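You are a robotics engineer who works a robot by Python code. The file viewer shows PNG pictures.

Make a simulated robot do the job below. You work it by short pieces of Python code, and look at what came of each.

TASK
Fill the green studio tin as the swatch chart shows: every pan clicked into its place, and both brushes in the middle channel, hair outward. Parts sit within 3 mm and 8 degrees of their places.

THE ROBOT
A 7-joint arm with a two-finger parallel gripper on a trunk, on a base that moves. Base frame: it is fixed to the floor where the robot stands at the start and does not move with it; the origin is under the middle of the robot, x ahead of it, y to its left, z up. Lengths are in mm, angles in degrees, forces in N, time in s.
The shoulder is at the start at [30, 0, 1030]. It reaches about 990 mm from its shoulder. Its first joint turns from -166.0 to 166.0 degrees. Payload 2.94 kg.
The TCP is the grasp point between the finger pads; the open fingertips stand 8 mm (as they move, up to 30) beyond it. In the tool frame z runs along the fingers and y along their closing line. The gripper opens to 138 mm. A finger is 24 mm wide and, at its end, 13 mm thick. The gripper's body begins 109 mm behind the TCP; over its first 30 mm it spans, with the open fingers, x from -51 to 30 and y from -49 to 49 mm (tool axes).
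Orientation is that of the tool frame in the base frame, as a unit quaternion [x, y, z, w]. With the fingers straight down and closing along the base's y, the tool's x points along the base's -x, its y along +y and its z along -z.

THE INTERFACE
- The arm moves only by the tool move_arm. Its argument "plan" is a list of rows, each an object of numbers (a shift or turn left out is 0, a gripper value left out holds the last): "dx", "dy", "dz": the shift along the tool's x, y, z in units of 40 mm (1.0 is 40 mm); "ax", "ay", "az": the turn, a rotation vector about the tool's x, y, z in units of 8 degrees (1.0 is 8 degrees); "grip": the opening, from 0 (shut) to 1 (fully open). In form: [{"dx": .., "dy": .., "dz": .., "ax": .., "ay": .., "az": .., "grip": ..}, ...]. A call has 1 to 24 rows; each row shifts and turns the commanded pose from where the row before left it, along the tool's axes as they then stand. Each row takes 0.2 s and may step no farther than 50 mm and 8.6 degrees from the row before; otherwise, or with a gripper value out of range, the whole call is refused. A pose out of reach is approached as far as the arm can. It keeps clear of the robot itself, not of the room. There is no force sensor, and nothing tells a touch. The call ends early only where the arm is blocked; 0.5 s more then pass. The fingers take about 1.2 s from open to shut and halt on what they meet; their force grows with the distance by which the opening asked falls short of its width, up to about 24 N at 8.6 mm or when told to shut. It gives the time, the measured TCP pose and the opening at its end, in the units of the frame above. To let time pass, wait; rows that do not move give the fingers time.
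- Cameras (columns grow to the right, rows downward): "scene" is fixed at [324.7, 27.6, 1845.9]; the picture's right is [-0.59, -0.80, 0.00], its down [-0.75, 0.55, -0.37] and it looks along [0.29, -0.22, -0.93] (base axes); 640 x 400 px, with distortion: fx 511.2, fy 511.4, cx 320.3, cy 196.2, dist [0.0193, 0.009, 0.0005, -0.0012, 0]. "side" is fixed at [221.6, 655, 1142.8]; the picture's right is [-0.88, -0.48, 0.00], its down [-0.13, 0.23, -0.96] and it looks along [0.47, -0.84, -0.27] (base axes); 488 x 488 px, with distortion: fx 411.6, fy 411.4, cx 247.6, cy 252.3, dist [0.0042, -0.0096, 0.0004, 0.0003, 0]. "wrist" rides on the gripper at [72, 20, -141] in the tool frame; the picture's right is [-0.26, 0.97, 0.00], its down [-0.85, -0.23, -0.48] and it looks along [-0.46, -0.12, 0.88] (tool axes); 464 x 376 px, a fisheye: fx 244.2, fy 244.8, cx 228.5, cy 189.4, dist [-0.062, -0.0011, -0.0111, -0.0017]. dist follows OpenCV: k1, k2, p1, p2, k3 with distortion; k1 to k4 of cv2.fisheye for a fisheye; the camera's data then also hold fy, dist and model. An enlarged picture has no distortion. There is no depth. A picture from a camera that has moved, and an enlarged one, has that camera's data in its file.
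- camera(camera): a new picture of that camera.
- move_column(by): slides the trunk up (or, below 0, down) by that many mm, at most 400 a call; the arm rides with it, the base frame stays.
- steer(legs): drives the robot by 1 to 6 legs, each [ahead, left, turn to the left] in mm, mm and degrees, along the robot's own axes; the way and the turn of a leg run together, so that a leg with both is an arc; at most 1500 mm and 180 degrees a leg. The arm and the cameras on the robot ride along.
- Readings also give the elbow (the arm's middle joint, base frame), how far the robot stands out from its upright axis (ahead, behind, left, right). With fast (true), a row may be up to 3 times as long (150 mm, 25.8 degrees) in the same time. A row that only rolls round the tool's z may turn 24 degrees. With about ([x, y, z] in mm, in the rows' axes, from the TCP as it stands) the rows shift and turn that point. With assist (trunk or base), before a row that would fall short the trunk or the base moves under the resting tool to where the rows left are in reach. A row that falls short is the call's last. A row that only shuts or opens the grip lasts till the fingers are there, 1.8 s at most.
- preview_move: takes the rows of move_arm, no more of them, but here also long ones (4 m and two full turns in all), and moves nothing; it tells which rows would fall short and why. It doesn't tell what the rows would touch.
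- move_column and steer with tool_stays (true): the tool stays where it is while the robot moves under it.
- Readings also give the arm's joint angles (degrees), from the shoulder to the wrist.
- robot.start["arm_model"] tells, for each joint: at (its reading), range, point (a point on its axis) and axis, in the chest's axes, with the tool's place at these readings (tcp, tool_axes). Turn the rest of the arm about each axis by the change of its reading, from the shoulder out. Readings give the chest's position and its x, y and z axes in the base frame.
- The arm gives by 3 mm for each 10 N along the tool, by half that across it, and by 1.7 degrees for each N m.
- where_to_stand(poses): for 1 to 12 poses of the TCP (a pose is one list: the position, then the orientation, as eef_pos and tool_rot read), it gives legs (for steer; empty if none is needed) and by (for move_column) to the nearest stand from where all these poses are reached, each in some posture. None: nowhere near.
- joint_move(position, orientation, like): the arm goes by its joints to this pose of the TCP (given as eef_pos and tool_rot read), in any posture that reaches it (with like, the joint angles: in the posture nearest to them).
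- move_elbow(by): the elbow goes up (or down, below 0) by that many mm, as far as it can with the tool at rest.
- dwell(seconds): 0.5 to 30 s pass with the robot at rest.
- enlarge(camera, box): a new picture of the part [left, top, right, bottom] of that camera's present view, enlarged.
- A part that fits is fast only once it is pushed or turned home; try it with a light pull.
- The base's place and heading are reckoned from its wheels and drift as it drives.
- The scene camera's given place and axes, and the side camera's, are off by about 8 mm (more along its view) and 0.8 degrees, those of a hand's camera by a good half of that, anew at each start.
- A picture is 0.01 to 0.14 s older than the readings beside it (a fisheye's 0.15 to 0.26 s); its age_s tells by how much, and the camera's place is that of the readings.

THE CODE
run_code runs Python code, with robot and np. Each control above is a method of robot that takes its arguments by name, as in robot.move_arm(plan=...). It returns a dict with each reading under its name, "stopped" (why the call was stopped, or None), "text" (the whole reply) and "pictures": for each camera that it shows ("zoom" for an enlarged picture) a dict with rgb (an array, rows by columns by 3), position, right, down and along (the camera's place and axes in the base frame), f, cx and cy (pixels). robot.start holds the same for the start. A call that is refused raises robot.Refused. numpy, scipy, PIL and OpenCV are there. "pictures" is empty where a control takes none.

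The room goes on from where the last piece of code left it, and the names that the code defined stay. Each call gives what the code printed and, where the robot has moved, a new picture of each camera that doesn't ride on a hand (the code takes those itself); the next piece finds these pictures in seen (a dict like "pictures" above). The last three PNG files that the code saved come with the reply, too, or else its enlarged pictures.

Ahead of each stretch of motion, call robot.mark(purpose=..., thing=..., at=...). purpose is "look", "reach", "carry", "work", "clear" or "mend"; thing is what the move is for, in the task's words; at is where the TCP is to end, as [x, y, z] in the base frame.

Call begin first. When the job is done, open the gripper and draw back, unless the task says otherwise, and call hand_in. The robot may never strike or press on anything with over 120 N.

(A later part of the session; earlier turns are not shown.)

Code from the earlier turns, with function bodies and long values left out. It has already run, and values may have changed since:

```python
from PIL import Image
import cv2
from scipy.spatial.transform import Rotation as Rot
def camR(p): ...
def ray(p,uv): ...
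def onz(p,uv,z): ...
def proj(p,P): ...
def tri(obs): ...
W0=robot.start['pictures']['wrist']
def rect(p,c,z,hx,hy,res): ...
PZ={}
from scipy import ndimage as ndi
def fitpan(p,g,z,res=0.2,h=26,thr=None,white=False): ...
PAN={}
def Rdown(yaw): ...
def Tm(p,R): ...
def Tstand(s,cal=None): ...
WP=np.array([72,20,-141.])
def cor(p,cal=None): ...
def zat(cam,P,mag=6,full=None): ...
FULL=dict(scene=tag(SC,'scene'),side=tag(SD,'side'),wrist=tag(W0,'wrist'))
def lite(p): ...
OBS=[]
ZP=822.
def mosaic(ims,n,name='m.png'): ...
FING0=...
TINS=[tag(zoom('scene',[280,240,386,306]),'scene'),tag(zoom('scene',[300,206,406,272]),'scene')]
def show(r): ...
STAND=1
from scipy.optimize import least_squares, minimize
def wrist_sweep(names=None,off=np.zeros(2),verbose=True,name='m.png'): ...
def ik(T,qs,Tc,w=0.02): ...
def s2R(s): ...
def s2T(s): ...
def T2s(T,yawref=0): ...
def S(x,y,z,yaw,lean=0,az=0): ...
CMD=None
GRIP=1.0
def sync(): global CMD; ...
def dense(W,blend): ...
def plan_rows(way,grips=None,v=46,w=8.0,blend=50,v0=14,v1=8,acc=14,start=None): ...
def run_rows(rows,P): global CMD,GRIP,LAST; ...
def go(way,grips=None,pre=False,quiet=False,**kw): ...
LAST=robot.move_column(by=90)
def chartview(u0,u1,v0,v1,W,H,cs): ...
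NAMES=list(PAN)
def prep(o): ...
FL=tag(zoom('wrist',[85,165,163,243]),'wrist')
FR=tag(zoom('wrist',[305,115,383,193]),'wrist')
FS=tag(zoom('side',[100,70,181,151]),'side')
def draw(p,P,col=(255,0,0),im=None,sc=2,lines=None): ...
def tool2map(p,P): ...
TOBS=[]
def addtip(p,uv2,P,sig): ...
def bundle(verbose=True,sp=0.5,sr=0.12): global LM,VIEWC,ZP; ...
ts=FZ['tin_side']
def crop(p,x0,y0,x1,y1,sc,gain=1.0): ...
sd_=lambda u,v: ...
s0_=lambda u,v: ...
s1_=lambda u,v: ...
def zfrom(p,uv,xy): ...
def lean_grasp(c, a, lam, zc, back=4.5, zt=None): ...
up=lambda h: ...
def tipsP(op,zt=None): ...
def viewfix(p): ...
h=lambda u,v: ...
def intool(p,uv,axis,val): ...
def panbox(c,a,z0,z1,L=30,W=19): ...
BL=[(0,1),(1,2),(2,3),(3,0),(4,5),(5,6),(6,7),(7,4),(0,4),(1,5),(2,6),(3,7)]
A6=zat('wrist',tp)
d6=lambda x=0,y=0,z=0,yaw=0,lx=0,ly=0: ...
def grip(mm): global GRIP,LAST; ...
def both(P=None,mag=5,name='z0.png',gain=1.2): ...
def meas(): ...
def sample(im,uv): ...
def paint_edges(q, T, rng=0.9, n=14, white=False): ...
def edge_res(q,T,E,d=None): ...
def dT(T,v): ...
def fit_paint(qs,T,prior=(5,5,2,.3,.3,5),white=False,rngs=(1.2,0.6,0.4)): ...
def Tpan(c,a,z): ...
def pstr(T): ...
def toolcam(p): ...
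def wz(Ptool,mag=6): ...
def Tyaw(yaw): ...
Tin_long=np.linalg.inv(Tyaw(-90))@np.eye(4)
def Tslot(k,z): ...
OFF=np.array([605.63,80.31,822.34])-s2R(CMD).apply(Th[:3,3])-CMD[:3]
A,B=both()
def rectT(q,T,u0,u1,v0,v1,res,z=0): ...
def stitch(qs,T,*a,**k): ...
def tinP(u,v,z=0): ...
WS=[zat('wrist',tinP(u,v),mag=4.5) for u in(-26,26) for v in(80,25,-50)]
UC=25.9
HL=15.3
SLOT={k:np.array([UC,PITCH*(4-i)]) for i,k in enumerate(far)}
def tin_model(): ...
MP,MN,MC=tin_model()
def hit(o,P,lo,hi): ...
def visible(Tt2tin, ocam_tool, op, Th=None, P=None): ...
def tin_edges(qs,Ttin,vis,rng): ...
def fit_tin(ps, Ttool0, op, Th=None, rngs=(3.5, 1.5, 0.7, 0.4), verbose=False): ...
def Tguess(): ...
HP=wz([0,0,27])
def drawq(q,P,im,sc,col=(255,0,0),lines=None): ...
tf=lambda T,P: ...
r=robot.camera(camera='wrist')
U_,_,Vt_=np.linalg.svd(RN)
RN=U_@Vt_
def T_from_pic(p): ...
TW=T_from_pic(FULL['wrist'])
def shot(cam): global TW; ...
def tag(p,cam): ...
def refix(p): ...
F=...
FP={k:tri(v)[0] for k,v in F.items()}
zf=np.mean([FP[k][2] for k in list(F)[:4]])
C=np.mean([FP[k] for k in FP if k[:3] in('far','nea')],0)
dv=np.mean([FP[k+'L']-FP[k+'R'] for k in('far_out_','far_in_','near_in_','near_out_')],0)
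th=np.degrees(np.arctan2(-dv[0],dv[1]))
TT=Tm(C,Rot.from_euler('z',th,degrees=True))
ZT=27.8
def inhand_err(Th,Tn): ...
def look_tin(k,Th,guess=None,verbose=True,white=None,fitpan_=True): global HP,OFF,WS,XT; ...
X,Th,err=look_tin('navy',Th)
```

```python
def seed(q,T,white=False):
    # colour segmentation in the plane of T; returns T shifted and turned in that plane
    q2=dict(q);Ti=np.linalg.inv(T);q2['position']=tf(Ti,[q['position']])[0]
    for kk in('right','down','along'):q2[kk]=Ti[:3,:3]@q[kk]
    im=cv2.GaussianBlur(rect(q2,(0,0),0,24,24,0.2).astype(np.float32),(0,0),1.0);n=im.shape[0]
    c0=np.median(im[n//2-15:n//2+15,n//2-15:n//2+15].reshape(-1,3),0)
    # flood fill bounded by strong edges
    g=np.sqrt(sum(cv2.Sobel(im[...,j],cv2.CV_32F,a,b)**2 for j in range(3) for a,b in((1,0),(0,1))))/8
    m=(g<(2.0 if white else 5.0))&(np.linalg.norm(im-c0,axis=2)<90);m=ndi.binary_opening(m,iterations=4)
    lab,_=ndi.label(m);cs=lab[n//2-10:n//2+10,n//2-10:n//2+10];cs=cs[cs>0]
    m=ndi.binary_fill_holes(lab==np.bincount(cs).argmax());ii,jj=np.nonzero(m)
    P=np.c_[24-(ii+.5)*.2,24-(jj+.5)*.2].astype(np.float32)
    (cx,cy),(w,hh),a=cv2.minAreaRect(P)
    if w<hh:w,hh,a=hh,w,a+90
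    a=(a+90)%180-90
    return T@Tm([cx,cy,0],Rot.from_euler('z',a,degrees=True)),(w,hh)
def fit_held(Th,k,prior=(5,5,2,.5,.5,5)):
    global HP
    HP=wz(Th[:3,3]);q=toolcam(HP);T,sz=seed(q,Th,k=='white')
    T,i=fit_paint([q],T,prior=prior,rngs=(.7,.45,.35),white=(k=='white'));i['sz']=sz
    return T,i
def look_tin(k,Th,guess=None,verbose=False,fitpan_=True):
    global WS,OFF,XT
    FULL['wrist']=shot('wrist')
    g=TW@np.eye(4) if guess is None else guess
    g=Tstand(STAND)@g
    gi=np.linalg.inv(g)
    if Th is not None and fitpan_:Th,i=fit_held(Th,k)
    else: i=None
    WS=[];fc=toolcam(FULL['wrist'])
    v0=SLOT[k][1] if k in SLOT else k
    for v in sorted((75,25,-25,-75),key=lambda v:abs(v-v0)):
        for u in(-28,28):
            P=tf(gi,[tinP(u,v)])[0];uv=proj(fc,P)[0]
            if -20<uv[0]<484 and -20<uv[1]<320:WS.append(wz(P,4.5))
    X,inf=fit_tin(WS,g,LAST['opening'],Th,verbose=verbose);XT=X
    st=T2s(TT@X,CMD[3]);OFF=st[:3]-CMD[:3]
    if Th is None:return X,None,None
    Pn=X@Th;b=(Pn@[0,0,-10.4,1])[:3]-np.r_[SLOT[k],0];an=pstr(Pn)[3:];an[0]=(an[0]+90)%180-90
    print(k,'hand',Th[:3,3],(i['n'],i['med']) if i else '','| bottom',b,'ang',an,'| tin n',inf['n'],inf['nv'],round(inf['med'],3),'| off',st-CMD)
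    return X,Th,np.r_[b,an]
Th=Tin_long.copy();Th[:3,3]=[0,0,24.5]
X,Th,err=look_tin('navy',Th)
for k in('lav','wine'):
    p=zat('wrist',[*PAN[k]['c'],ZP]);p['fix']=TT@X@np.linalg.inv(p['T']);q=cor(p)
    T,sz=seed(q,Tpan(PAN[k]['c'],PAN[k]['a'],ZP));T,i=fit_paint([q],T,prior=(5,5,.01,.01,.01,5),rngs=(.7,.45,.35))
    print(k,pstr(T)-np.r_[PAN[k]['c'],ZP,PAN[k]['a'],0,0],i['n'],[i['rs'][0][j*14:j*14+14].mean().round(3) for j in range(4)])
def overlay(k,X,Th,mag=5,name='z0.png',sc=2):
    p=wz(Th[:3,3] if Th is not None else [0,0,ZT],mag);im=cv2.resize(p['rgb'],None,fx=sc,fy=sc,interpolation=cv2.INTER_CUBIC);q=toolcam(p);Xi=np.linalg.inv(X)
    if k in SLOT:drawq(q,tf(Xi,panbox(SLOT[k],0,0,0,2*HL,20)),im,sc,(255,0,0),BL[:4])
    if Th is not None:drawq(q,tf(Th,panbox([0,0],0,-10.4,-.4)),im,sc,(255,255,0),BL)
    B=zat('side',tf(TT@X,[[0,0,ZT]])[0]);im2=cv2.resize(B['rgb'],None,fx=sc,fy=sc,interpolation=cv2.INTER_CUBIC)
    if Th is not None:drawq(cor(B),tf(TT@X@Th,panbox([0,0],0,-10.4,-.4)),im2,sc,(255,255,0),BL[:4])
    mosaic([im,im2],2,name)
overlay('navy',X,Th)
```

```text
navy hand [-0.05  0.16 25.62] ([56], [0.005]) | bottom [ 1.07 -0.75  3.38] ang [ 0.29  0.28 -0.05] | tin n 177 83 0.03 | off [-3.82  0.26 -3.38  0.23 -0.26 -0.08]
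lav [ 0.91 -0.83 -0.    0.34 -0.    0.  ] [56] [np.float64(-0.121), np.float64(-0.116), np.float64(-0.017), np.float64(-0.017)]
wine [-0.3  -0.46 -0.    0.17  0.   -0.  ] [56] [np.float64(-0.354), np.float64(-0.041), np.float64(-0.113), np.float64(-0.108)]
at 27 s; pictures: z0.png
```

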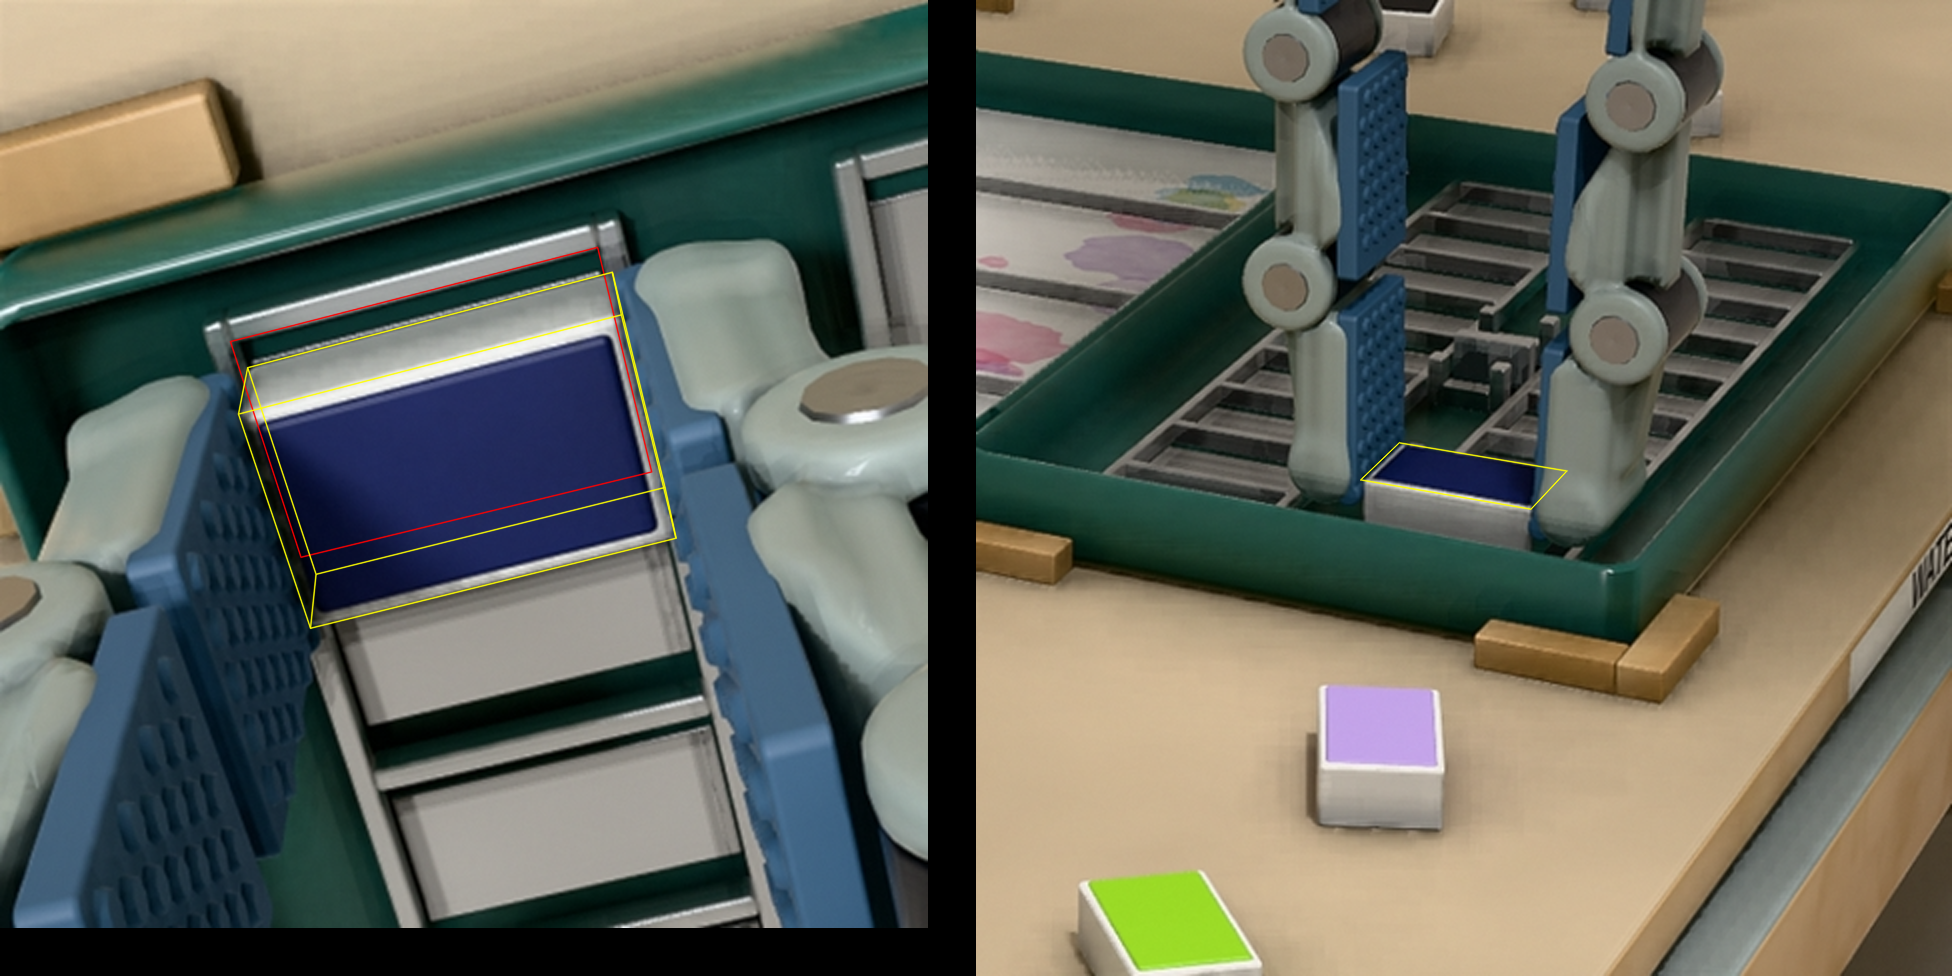

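```python
PL,PW=27.6,16.6
def fit_TT(pics,T0,rngs=(0.9,.6,.45)):
    qs=[cor(p) for p in pics];v=np.zeros(6)
    for rng in rngs:
        T=dT(T0,v);Es=[]
        for q in qs:
            ot=tf(np.linalg.inv(T),[q['position']])[0];occ=np.zeros(len(MP),bool)
            for vv in(-60,-14,0,14,60):occ|=hit(ot,MP,[-8,vv-2.6,0.01],[8,vv+2.6,6.2])
            occ|=hit(ot,MP,[-70,107,0.01],[70,112,10])
            Es.append(tin_edges([q],T,~occ,rng if q['cam']=='scene' else rng*2))
        def res(v):
            Ti=np.linalg.inv(dT(T0,v));out=[]
            for q,(ii,D) in zip(qs,Es):
                ot=tf(Ti,[q['position']])[0];d=D@Ti[:3,:3].T;Q=ot+d*(-ot[2]/d[:,2])[:,None];out.append(((Q-MP[ii])*MN[ii]).sum(1))
            return out
        s=least_squares(lambda v:np.concatenate([r/(.1 if q['cam']=='scene' else .25) for r,q in zip(res(v),qs)]+[v/np.r_[2,2,2,.05,.05,1]]),v,loss='cauchy',f_scale=2);v=s.x
    for r,(ii,D),q in zip(res(v),Es,qs):print(q['cam'],[(c,int((MC[ii]==c).sum()),float(np.median(r[MC[ii]==c]).round(2))) for c in range(6) if (MC[ii]==c).any()])
    print(v);return dT(T0,v)
TT2=fit_TT(TINS+[ts],TT)
q=cor(ts);im=cv2.resize(ts['rgb'],None,fx=4,fy=4,interpolation=cv2.INTER_CUBIC);im=np.clip(im*1.6,0,255).astype(np.uint8)
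drawq(q,tf(TT2,MP),im,4);Image.fromarray(im[520:1360,80:1680]).save('z0.png')
```

```text
scene [(0, 102, 0.1), (1, 98, -0.06), (2, 47, -0.2), (3, 62, -0.03), (4, 114, 0.06), (5, 113, 0.07)]
scene [(0, 91, 0.07), (1, 98, -0.08), (2, 60, -0.18), (3, 58, -0.04), (4, 109, 0.07), (5, 111, 0.02)]
side [(0, 123, -0.17), (1, 88, -0.03), (2, 31, -0.02), (3, 18, -0.14)]
[-0.36  0.16  0.68 -0.07 -0.49 -0.03]
at 27 s; pictures: z0.png
```

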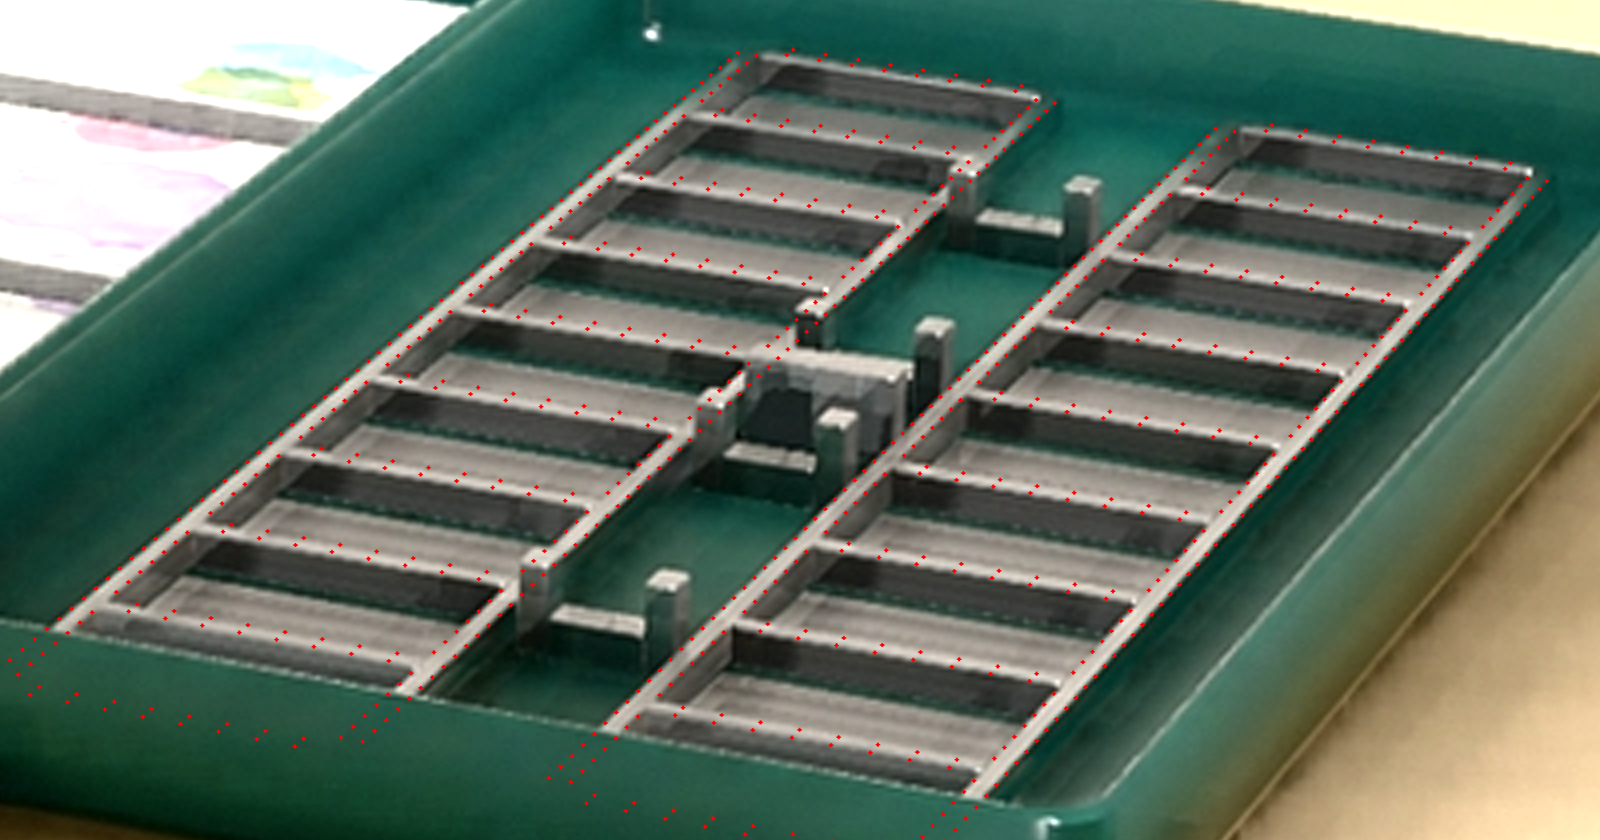

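```python
def ridges(p,T,rows=(1,-1)):
    q=cor(p);out=[]
    for s in rows:
        im,_=rectT(q,T,s*UC-8,s*UC+6,-104,104,0.1);pr=im[...,0].astype(float).mean(0);vs=np.arange(104,-104,-.1)-.05
        for j in range(9):
            v=-99+22*j;m=abs(vs-v)<2.6;seg=pr[m];i=seg.argmax()
            w=np.clip(seg-(seg.max()+max(seg[:i+1].min(),seg[i:].min()))/2,0,None);out.append((w*vs[m]).sum()/max(w.sum(),1e-6)-v)
    return np.array(out).reshape(len(rows),-1)
T=TT.copy()
for it in range(3):
    z=T[2,3];qs=[cor(p) for p in TINS];v=np.zeros(3)
    Es=[tin_edges([q],T,np.ones(len(MP),bool),.8) for q in qs]
    def res(v):
        Ti=np.linalg.inv(dT(T,np.r_[v[:2],0,0,0,v[2]]));out=[]
        for q,(ii,D) in zip(qs,Es):
            ot=tf(Ti,[q['position']])[0];d=D@Ti[:3,:3].T;Q=ot+d*(-ot[2]/d[:,2])[:,None];out.append(((Q-MP[ii])*MN[ii]).sum(1))
        return np.concatenate(out)/.1
    v=least_squares(res,v,loss='cauchy',f_scale=2).x;T=dT(T,np.r_[v[:2],0,0,0,v[2]])
    rr=ridges(ts,T);print(pstr(T),np.median(rr));
    if it<2:T[2,3]-=np.median(rr)*0.4/1.1
print(rr);TT=T
def fit_joint(k,X,Th,prior=(5,5,2,.4,.4,5),verbose=True):
    # pan pose in the tool frame from the wrist picture and the side camera
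    M=TT@X;qw=toolcam(HP);B=zat('side',(M@Th)[:3,3]);qs=cor(B);Mi=np.linalg.inv(M)
    qs=dict(qs);qs['position']=tf(Mi,[qs['position']])[0]
    for kk in('right','down','along'):qs[kk]=Mi[:3,:3]@qs[kk]
    Ew=paint_edges(qw,Th,.35,white=(k=='white'));dw=ray(qw,[e[3] for e in Ew]);v=np.zeros(7);prior=np.r_[prior,.06]
    for rng in(3.5,1.5):
        Es=paint_edges(qs,dT(Th,v),rng,n=24)
        ol=tf(np.linalg.inv(Th),[qs['position']])[0]
        Es=[e for e in Es if abs(e[1][1])>0.5 and e[1]@ol>0 and abs(e[0][0])<9]
        ds=ray(qs,[e[3] for e in Es]) if Es else None
        f=lambda v:np.r_[(edge_res(qw,dT(Th,v),Ew,dw)-v[6])/.3,edge_res(qs,dT(Th,v),Es,ds)/.5 if Es else [],v/prior]
        v=least_squares(f,v,loss='cauchy',f_scale=3).x
    T=dT(Th,v);rw=edge_res(qw,T,Ew,dw)
    if verbose:print('  joint d',v,'side n',len(Es),edge_res(qs,T,Es,ds).std().round(2) if Es else None,'wrist edges',[rw[j*14:j*14+14].mean().round(2) for j in range(4)])
    return T
def slot_err(k,X,Th):
    Pn=X@Th;b=(Pn@[0,0,-10.4,1])[:3]-np.r_[SLOT[k],0];an=pstr(Pn)[3:];an[0]=(an[0]+90)%180-90
    return np.r_[b,an]
X,Th,err=look_tin('navy',Th)
Tj=fit_joint('navy',X,Th);print(Tj[:3,3],slot_err('navy',X,Tj))
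overlay('navy',X,Tj)
```

```text
[ 524.56 -166.63  820.28    2.01    0.      0.  ] -1.2723015945096217
[ 524.47 -166.55  820.74    2.01    0.      0.  ] -0.2320311475040464
[ 524.45 -166.53  820.83    2.01    0.      0.  ] -0.03289603074742331
[[ 1.02  0.33 -0.03 -0.13 -0.07 -0.04 -0.08 -0.09 -0.26]
 [ 1.01  0.55  0.09 -0.03  0.03  0.07 -0.01 -0.05 -0.23]]
navy hand [ 0.55  0.27 24.25] ([56], [0.005]) | bottom [ 1.16 -0.19  4.61] ang [ 0.29  0.35 -0.14] | tin n 177 83 0.03 | off [-4.09  0.43 -2.97  0.22 -0.28 -0.18]
  joint d [-0.73 -0.17  1.75 -0.07  0.09 -0.01  0.08] side n 18 0.14 wrist edges [np.float64(0.15), np.float64(0.15), np.float64(0.08), np.float64(0.09)]
[-0.18  0.1  26.  ] [ 0.96 -0.93  2.86  0.28  0.43 -0.21]
at 27 s; pictures: z0.png
```

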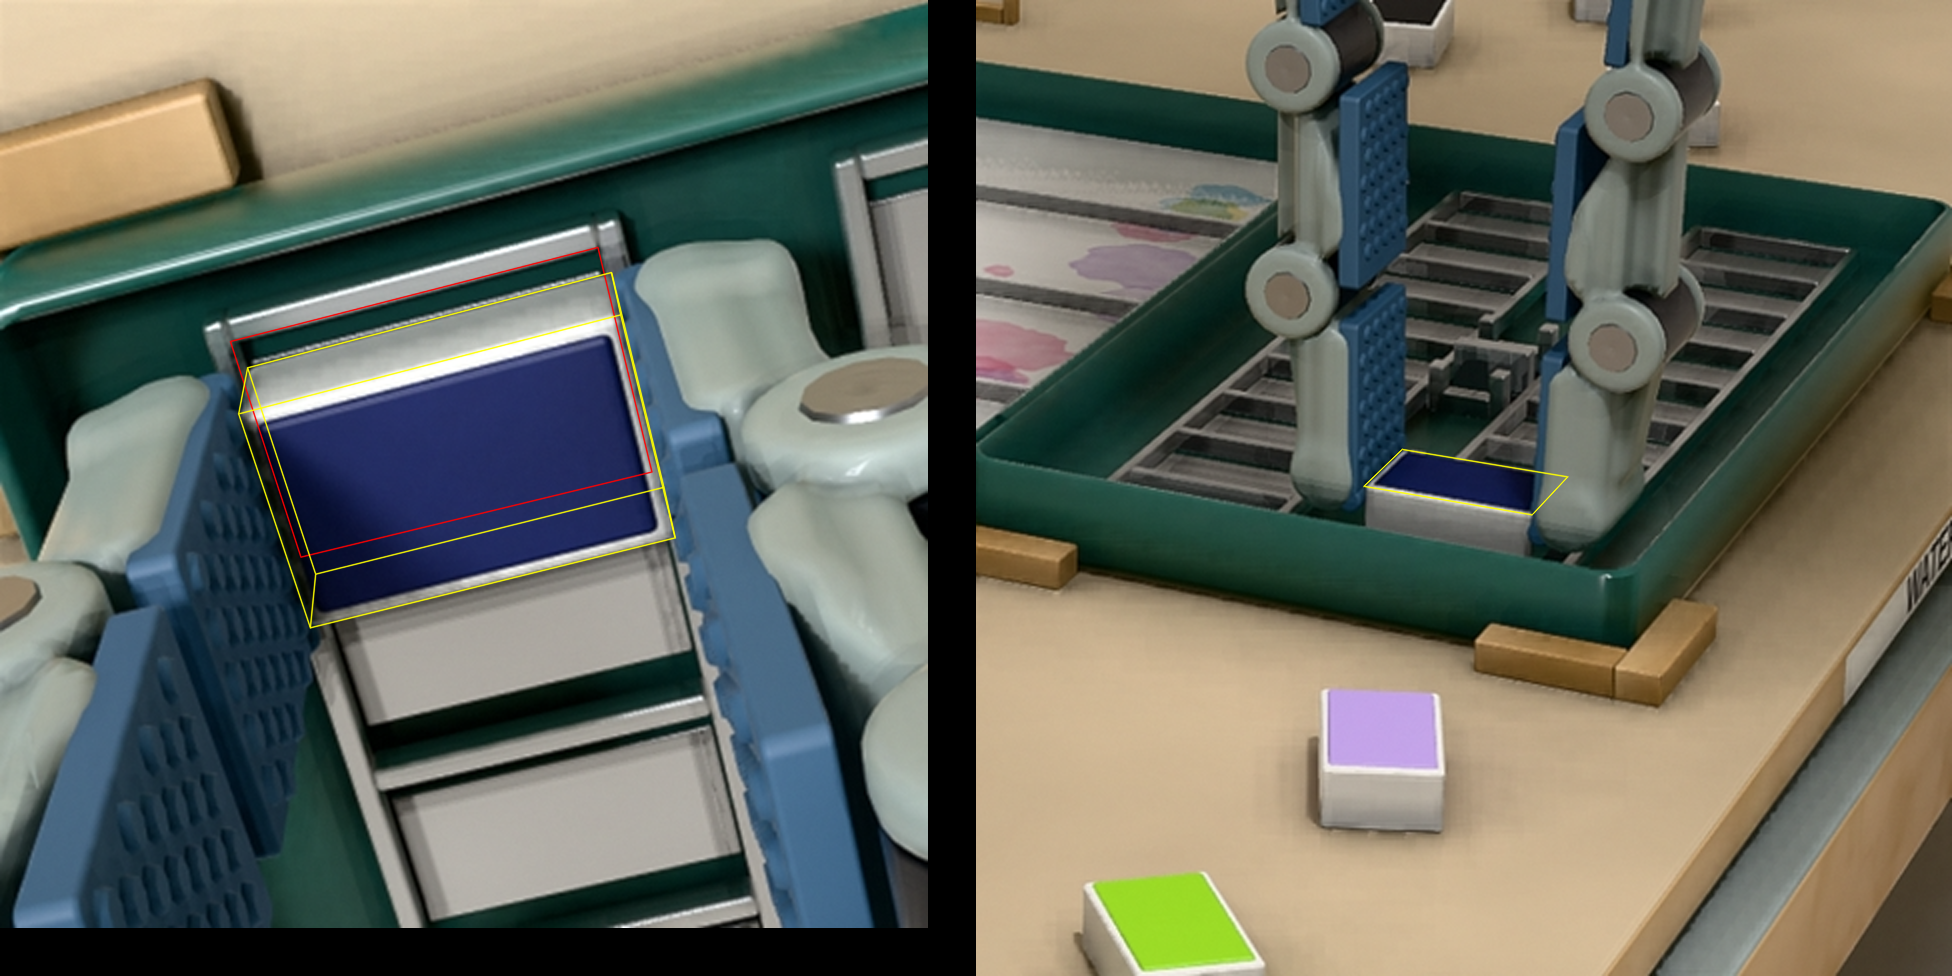

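```python
ZT=28.8;PL,PW=27.8,16.7
Th=Tj
def corr(err,zto,gain=1.0):
    d=TT[:3,:3]@np.array([-err[0]*gain,-err[1]*gain,zto-err[2]]);s=CMD+d6(*d,-err[3])
    # keep the pan, not the TCP, on its spot while turning
    s[:3]+=s2R(CMD).apply(Th[:3,3])-s2R(s).apply(Th[:3,3]);return s
def check(k,joint=True,pic=True):
    global Th,X
    X,Tw,_=look_tin(k,Th)
    if joint:Tw=fit_joint(k,X,Tw)
    Th=Tw;e=slot_err(k,X,Th);print('  ERR',e,'hand',Th[:3,3])
    if pic:overlay(k,X,Th)
    return e
err=slot_err('navy',X,Th)
go([corr(err,1.0)])
err=check('navy')
```

```text
t 27.1 n 1 cmd [499.67 -79.63 861.2  -88.38   0.     0.  ] err [-2.87  2.03 -3.1   0.    0.08 -0.08] open 29.9 q [11.1, 31.3, -20.0, 120.0, 19.7, 31.7, 43.1] chest [100.4, 116.3, 1119.9]
navy hand [ 0.07  0.16 25.41] ([56], [0.005]) | bottom [ 0.68 -0.13  0.72] ang [ 0.06 -0.03 -0.56] | tin n 165 69 0.04 | off [-3.71  0.25 -3.84  0.27  0.11 -0.44]
  joint d [ 0.13  0.03 -0.31  0.01 -0.02  0.   -0.01] side n 18 0.1 wrist edges [np.float64(-0.03), np.float64(-0.03), np.float64(-0.01), np.float64(-0.02)]
  ERR [ 0.72  0.    1.03  0.07 -0.05 -0.55] hand [ 0.2   0.19 25.1 ]
at 27 s; pictures: scene, side, z0.png
```

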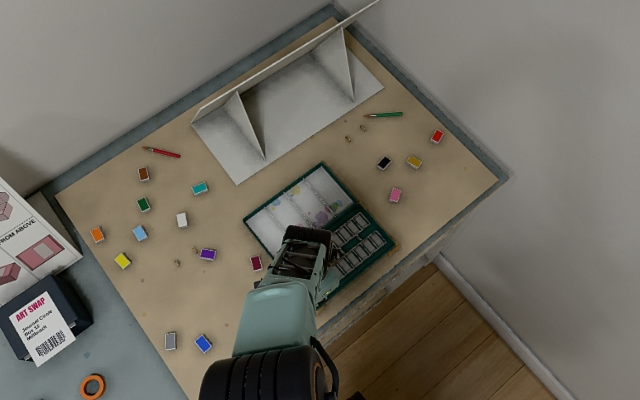

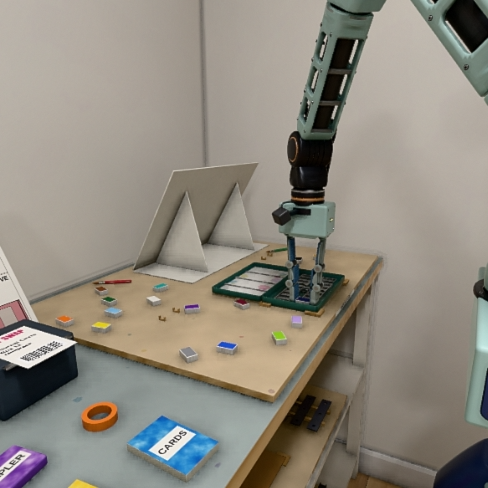

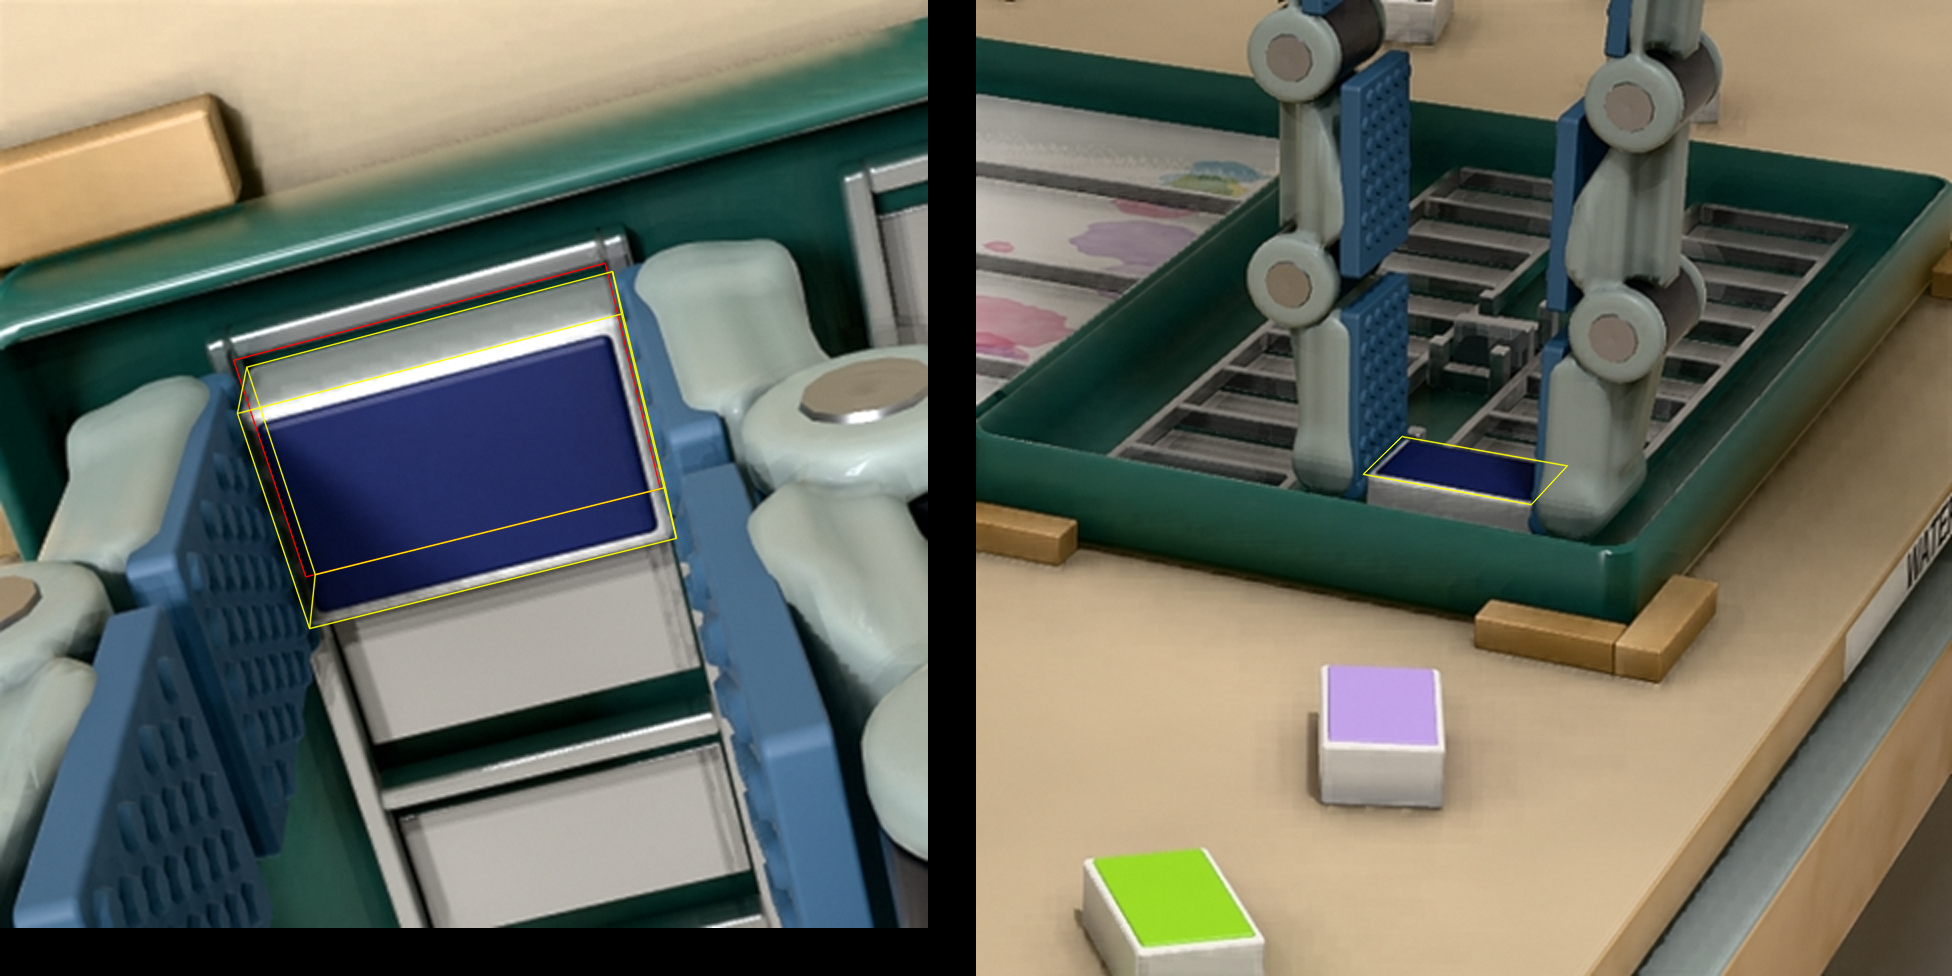

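```python
go([corr(err,0.5)])
err=check('navy')
```

```text
t 27.4 n 1 cmd [498.95 -79.66 860.67 -88.45   0.     0.  ] err [-2.15  2.06 -2.77  0.07  0.    0.  ] open 29.9 q [11.1, 31.3, -20.0, 120.0, 19.7, 31.7, 43.1] chest [100.5, 116.2, 1119.9]
navy hand [ 0.08  0.16 25.38] ([56], [0.006]) | bottom [-0.24  0.67 -0.14] ang [-0.18 -0.06 -0.35] | tin n 160 66 0.031 | off [-3.94  0.91 -4.19  0.07  0.08 -0.25]
  joint d [ 0.44  0.1  -1.05  0.04 -0.04  0.01 -0.05] side n 18 0.09 wrist edges [np.float64(-0.09), np.float64(-0.09), np.float64(-0.05), np.float64(-0.05)]
  ERR [-0.13  1.12  0.92 -0.17 -0.09 -0.31] hand [ 0.52  0.26 24.33]
at 27 s; pictures: scene, side, z0.png
```

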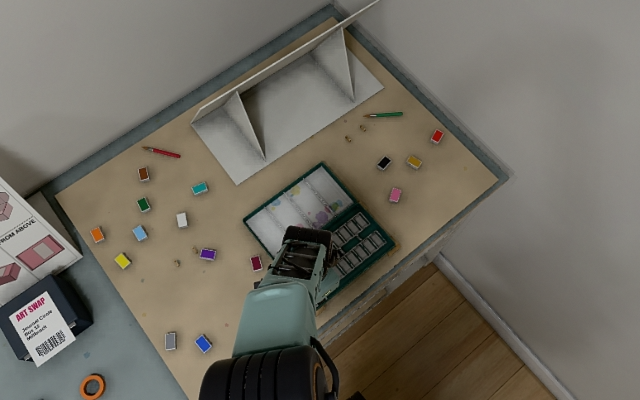

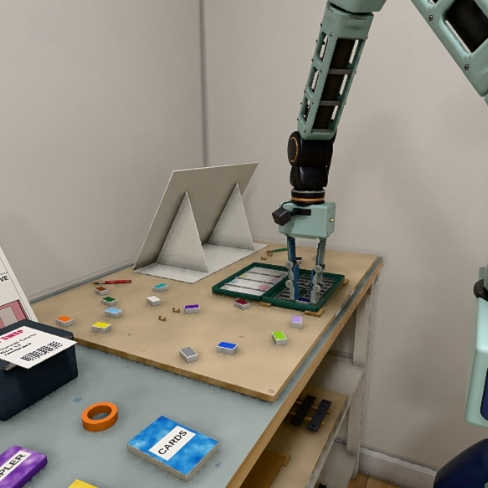

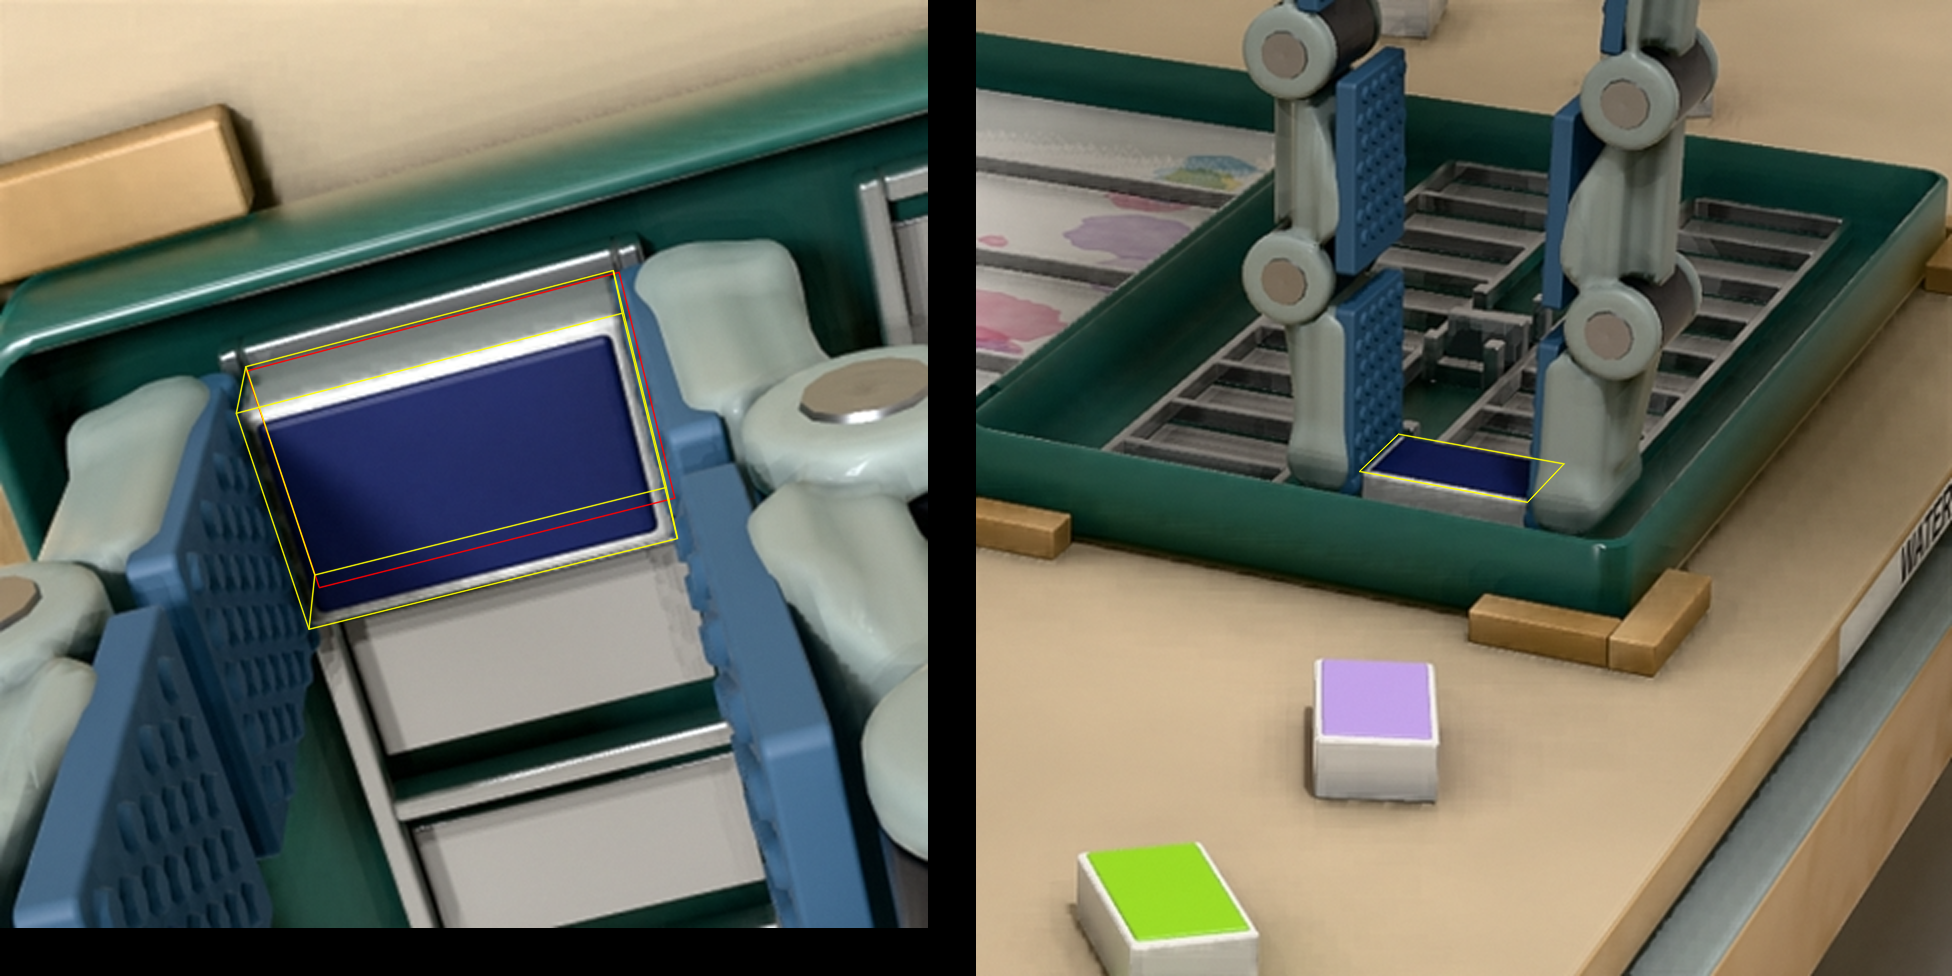

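```python
print(FULL['wrist']['age_s'],T2s(TW,CMD[3])-CMD)
LAST=robot.dwell(seconds=0.5);show(LAST)
err=check('navy');print(FULL['wrist']['age_s'],T2s(TW,CMD[3])-CMD)
X,inf=fit_tin(WS,TW,LAST['opening'],Th,verbose=True)
import collections
for c in range(6):
    m=MC[inf['ii']]==c
    if m.any():
        P=MP[inf['ii']][m];r=inf['r'][m];g=collections.defaultdict(list)
        for p_,r_ in zip(P,r):g[(int(np.sign(p_[0])),int(round((p_[1]+11)/22)*22-11))].append(r_)
        print(c,{k:(len(v),round(float(np.median(v)),2)) for k,v in sorted(g.items())})
```

```text
0.222 [-4.36  1.16 -2.19  0.15 -0.02 -0.14]
t 27.9 pos [496.8, -77.7, 857.9] rot [0.697, 0.717, 0.0, 0.0] open 29.9 q [11.1, 31.3, -20.0, 120.0, 19.7, 31.7, 43.1] stop None
navy hand [ 0.08  0.16 25.38] ([56], [0.006]) | bottom [-0.12  0.48 -0.45] ang [-0.15 -0.06 -0.54] | tin n 160 66 0.036 | off [-3.82  0.85 -4.52  0.11  0.09 -0.44]
  joint d [ 0.61  0.15 -1.46  0.05  0.    0.03 -0.07] side n 18 0.1 wrist edges [np.float64(-0.12), np.float64(-0.12), np.float64(-0.07), np.float64(-0.07)]
  ERR [ 0.02  1.11  1.   -0.12 -0.06 -0.5 ] hand [ 0.69  0.3  23.92]
0.197 [-4.25  1.05 -2.18  0.15 -0.02 -0.14]
n 160 med 0.036 v [ 0.47 -0.37 -2.33 -0.1  -0.31  0.04 -0.01] cls [(50, -0.02), (44, -0.02), (43, 0.04), (23, 0.06)]
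0 {(-1, -33): (2, -0.01), (-1, -11): (9, -0.0), (-1, 11): (7, -0.02), (-1, 33): (9, -0.04), (-1, 55): (7, -0.04), (1, 55): (4, 0.05), (1, 77): (9, -0.04), (1, 99): (3, -0.1)}
2 {(-1, -33): (2, -0.01), (-1, -11): (8, -0.02), (-1, 11): (6, -0.03), (-1, 33): (8, -0.02), (-1, 55): (6, -0.02), (-1, 77): (2, -0.01), (1, 55): (3, -0.12), (1, 77): (7, -0.04), (1, 99): (2, 0.01)}
4 {(-1, -11): (5, -0.01), (-1, 11): (6, 0.08), (-1, 33): (6, 0.05), (-1, 55): (7, 0.1), (-1, 99): (8, 0.01), (1, 77): (3, 0.15), (1, 99): (8, 0.03)}
5 {(-1, 33): (6, 0.06), (-1, 55): (7, 0.09), (1, 77): (2, 0.03), (1, 99): (8, 0.05)}
at 28 s; pictures: scene, side, z0.png
```

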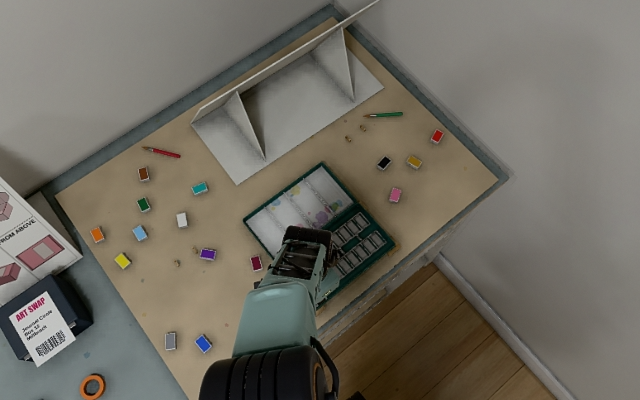

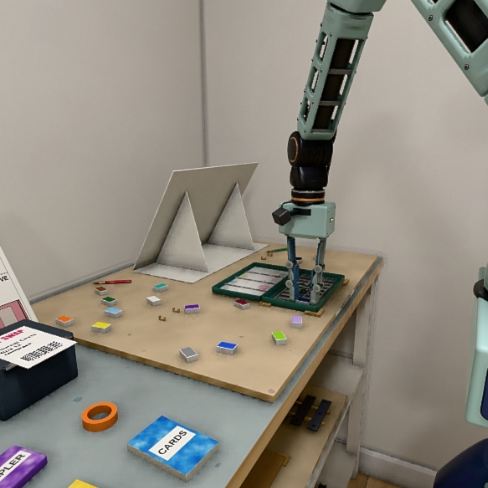

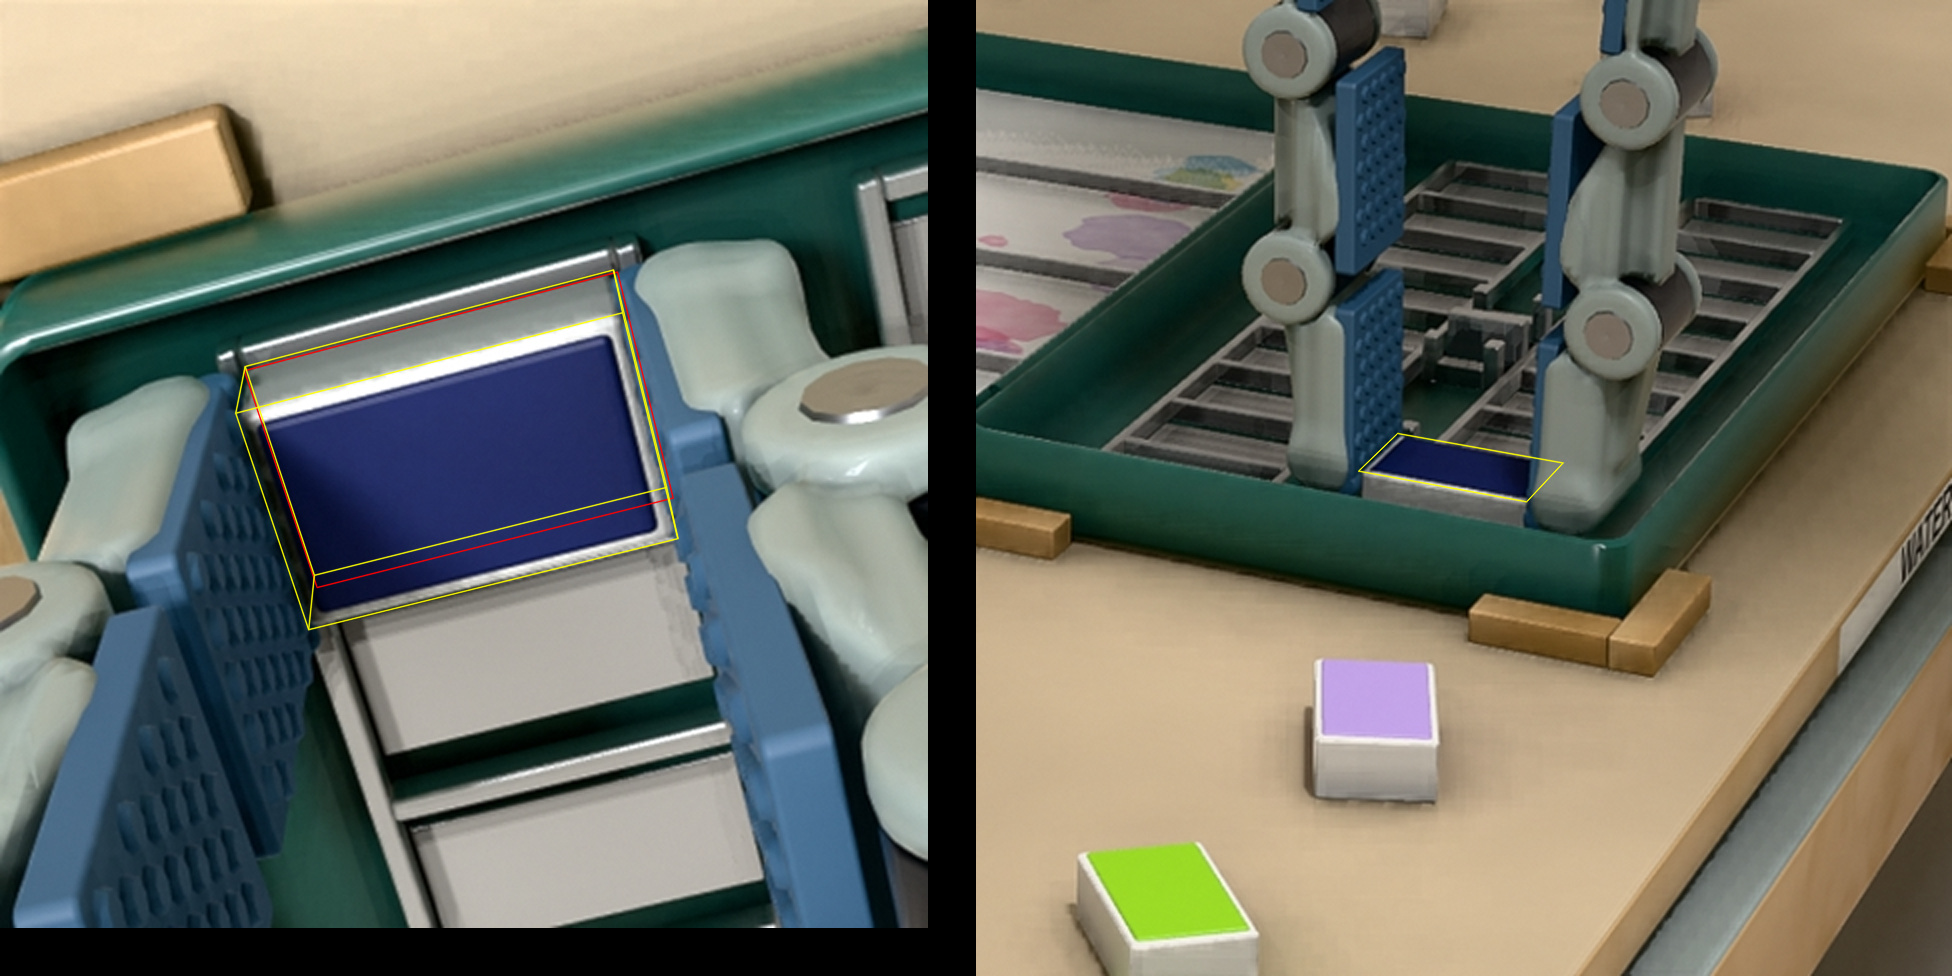

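```python
def steps(way,grips=None,rest=1):
    # one row for each waypoint, then rows of rest
    W=[np.r_[w,GRIP if grips is None or grips[i] is None else grips[i]] for i,w in enumerate(way)];W+= [W[-1]]*rest
    rows=[];Tp=s2T(CMD)
    for p in W:
        T=s2T(p);d=np.linalg.inv(Tp)@T;a=np.degrees(Rot.from_matrix(d[:3,:3]).as_rotvec())/8;t=d[:3,3]/40
        rows.append(dict(dx=float(t[0]),dy=float(t[1]),dz=float(t[2]),ax=float(a[0]),ay=float(a[1]),az=float(a[2]),grip=float(p[6])));Tp=T
    r=run_rows(rows,np.array(W));print('t',r['clock'],'open',r['opening'],'q',r['joint angles']);return r
tv=lambda u,v,z=0:d6(*(TT[:3,:3]@[u,v,z]))
steps([CMD+tv(0,-1.0,-0.3),CMD+tv(0,-1.0,-1.6),CMD+tv(0,-1.0,-3.0)],rest=2)
err=check('navy')
```

```text
t 29.0 open 29.9 q [11.5, 31.5, -19.8, 120.0, 19.9, 31.6, 42.7]
navy hand [ 0.09  0.17 25.37] ([56], [0.005]) | bottom [-0.68 -0.74 -1.2 ] ang [-0.13 -0.15 -0.44] | tin n 170 73 0.035 | off [-4.44  0.54 -2.27  0.13  0.19 -0.35]
  joint d [ 0.51  0.12 -1.24  0.04  0.02  0.02 -0.06] side n 18 0.1 wrist edges [np.float64(-0.11), np.float64(-0.11), np.float64(-0.06), np.float64(-0.06)]
  ERR [-0.56 -0.21  0.04 -0.1  -0.13 -0.4 ] hand [ 0.6   0.3  24.13]
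at 29 s; pictures: scene, side, z0.png
```

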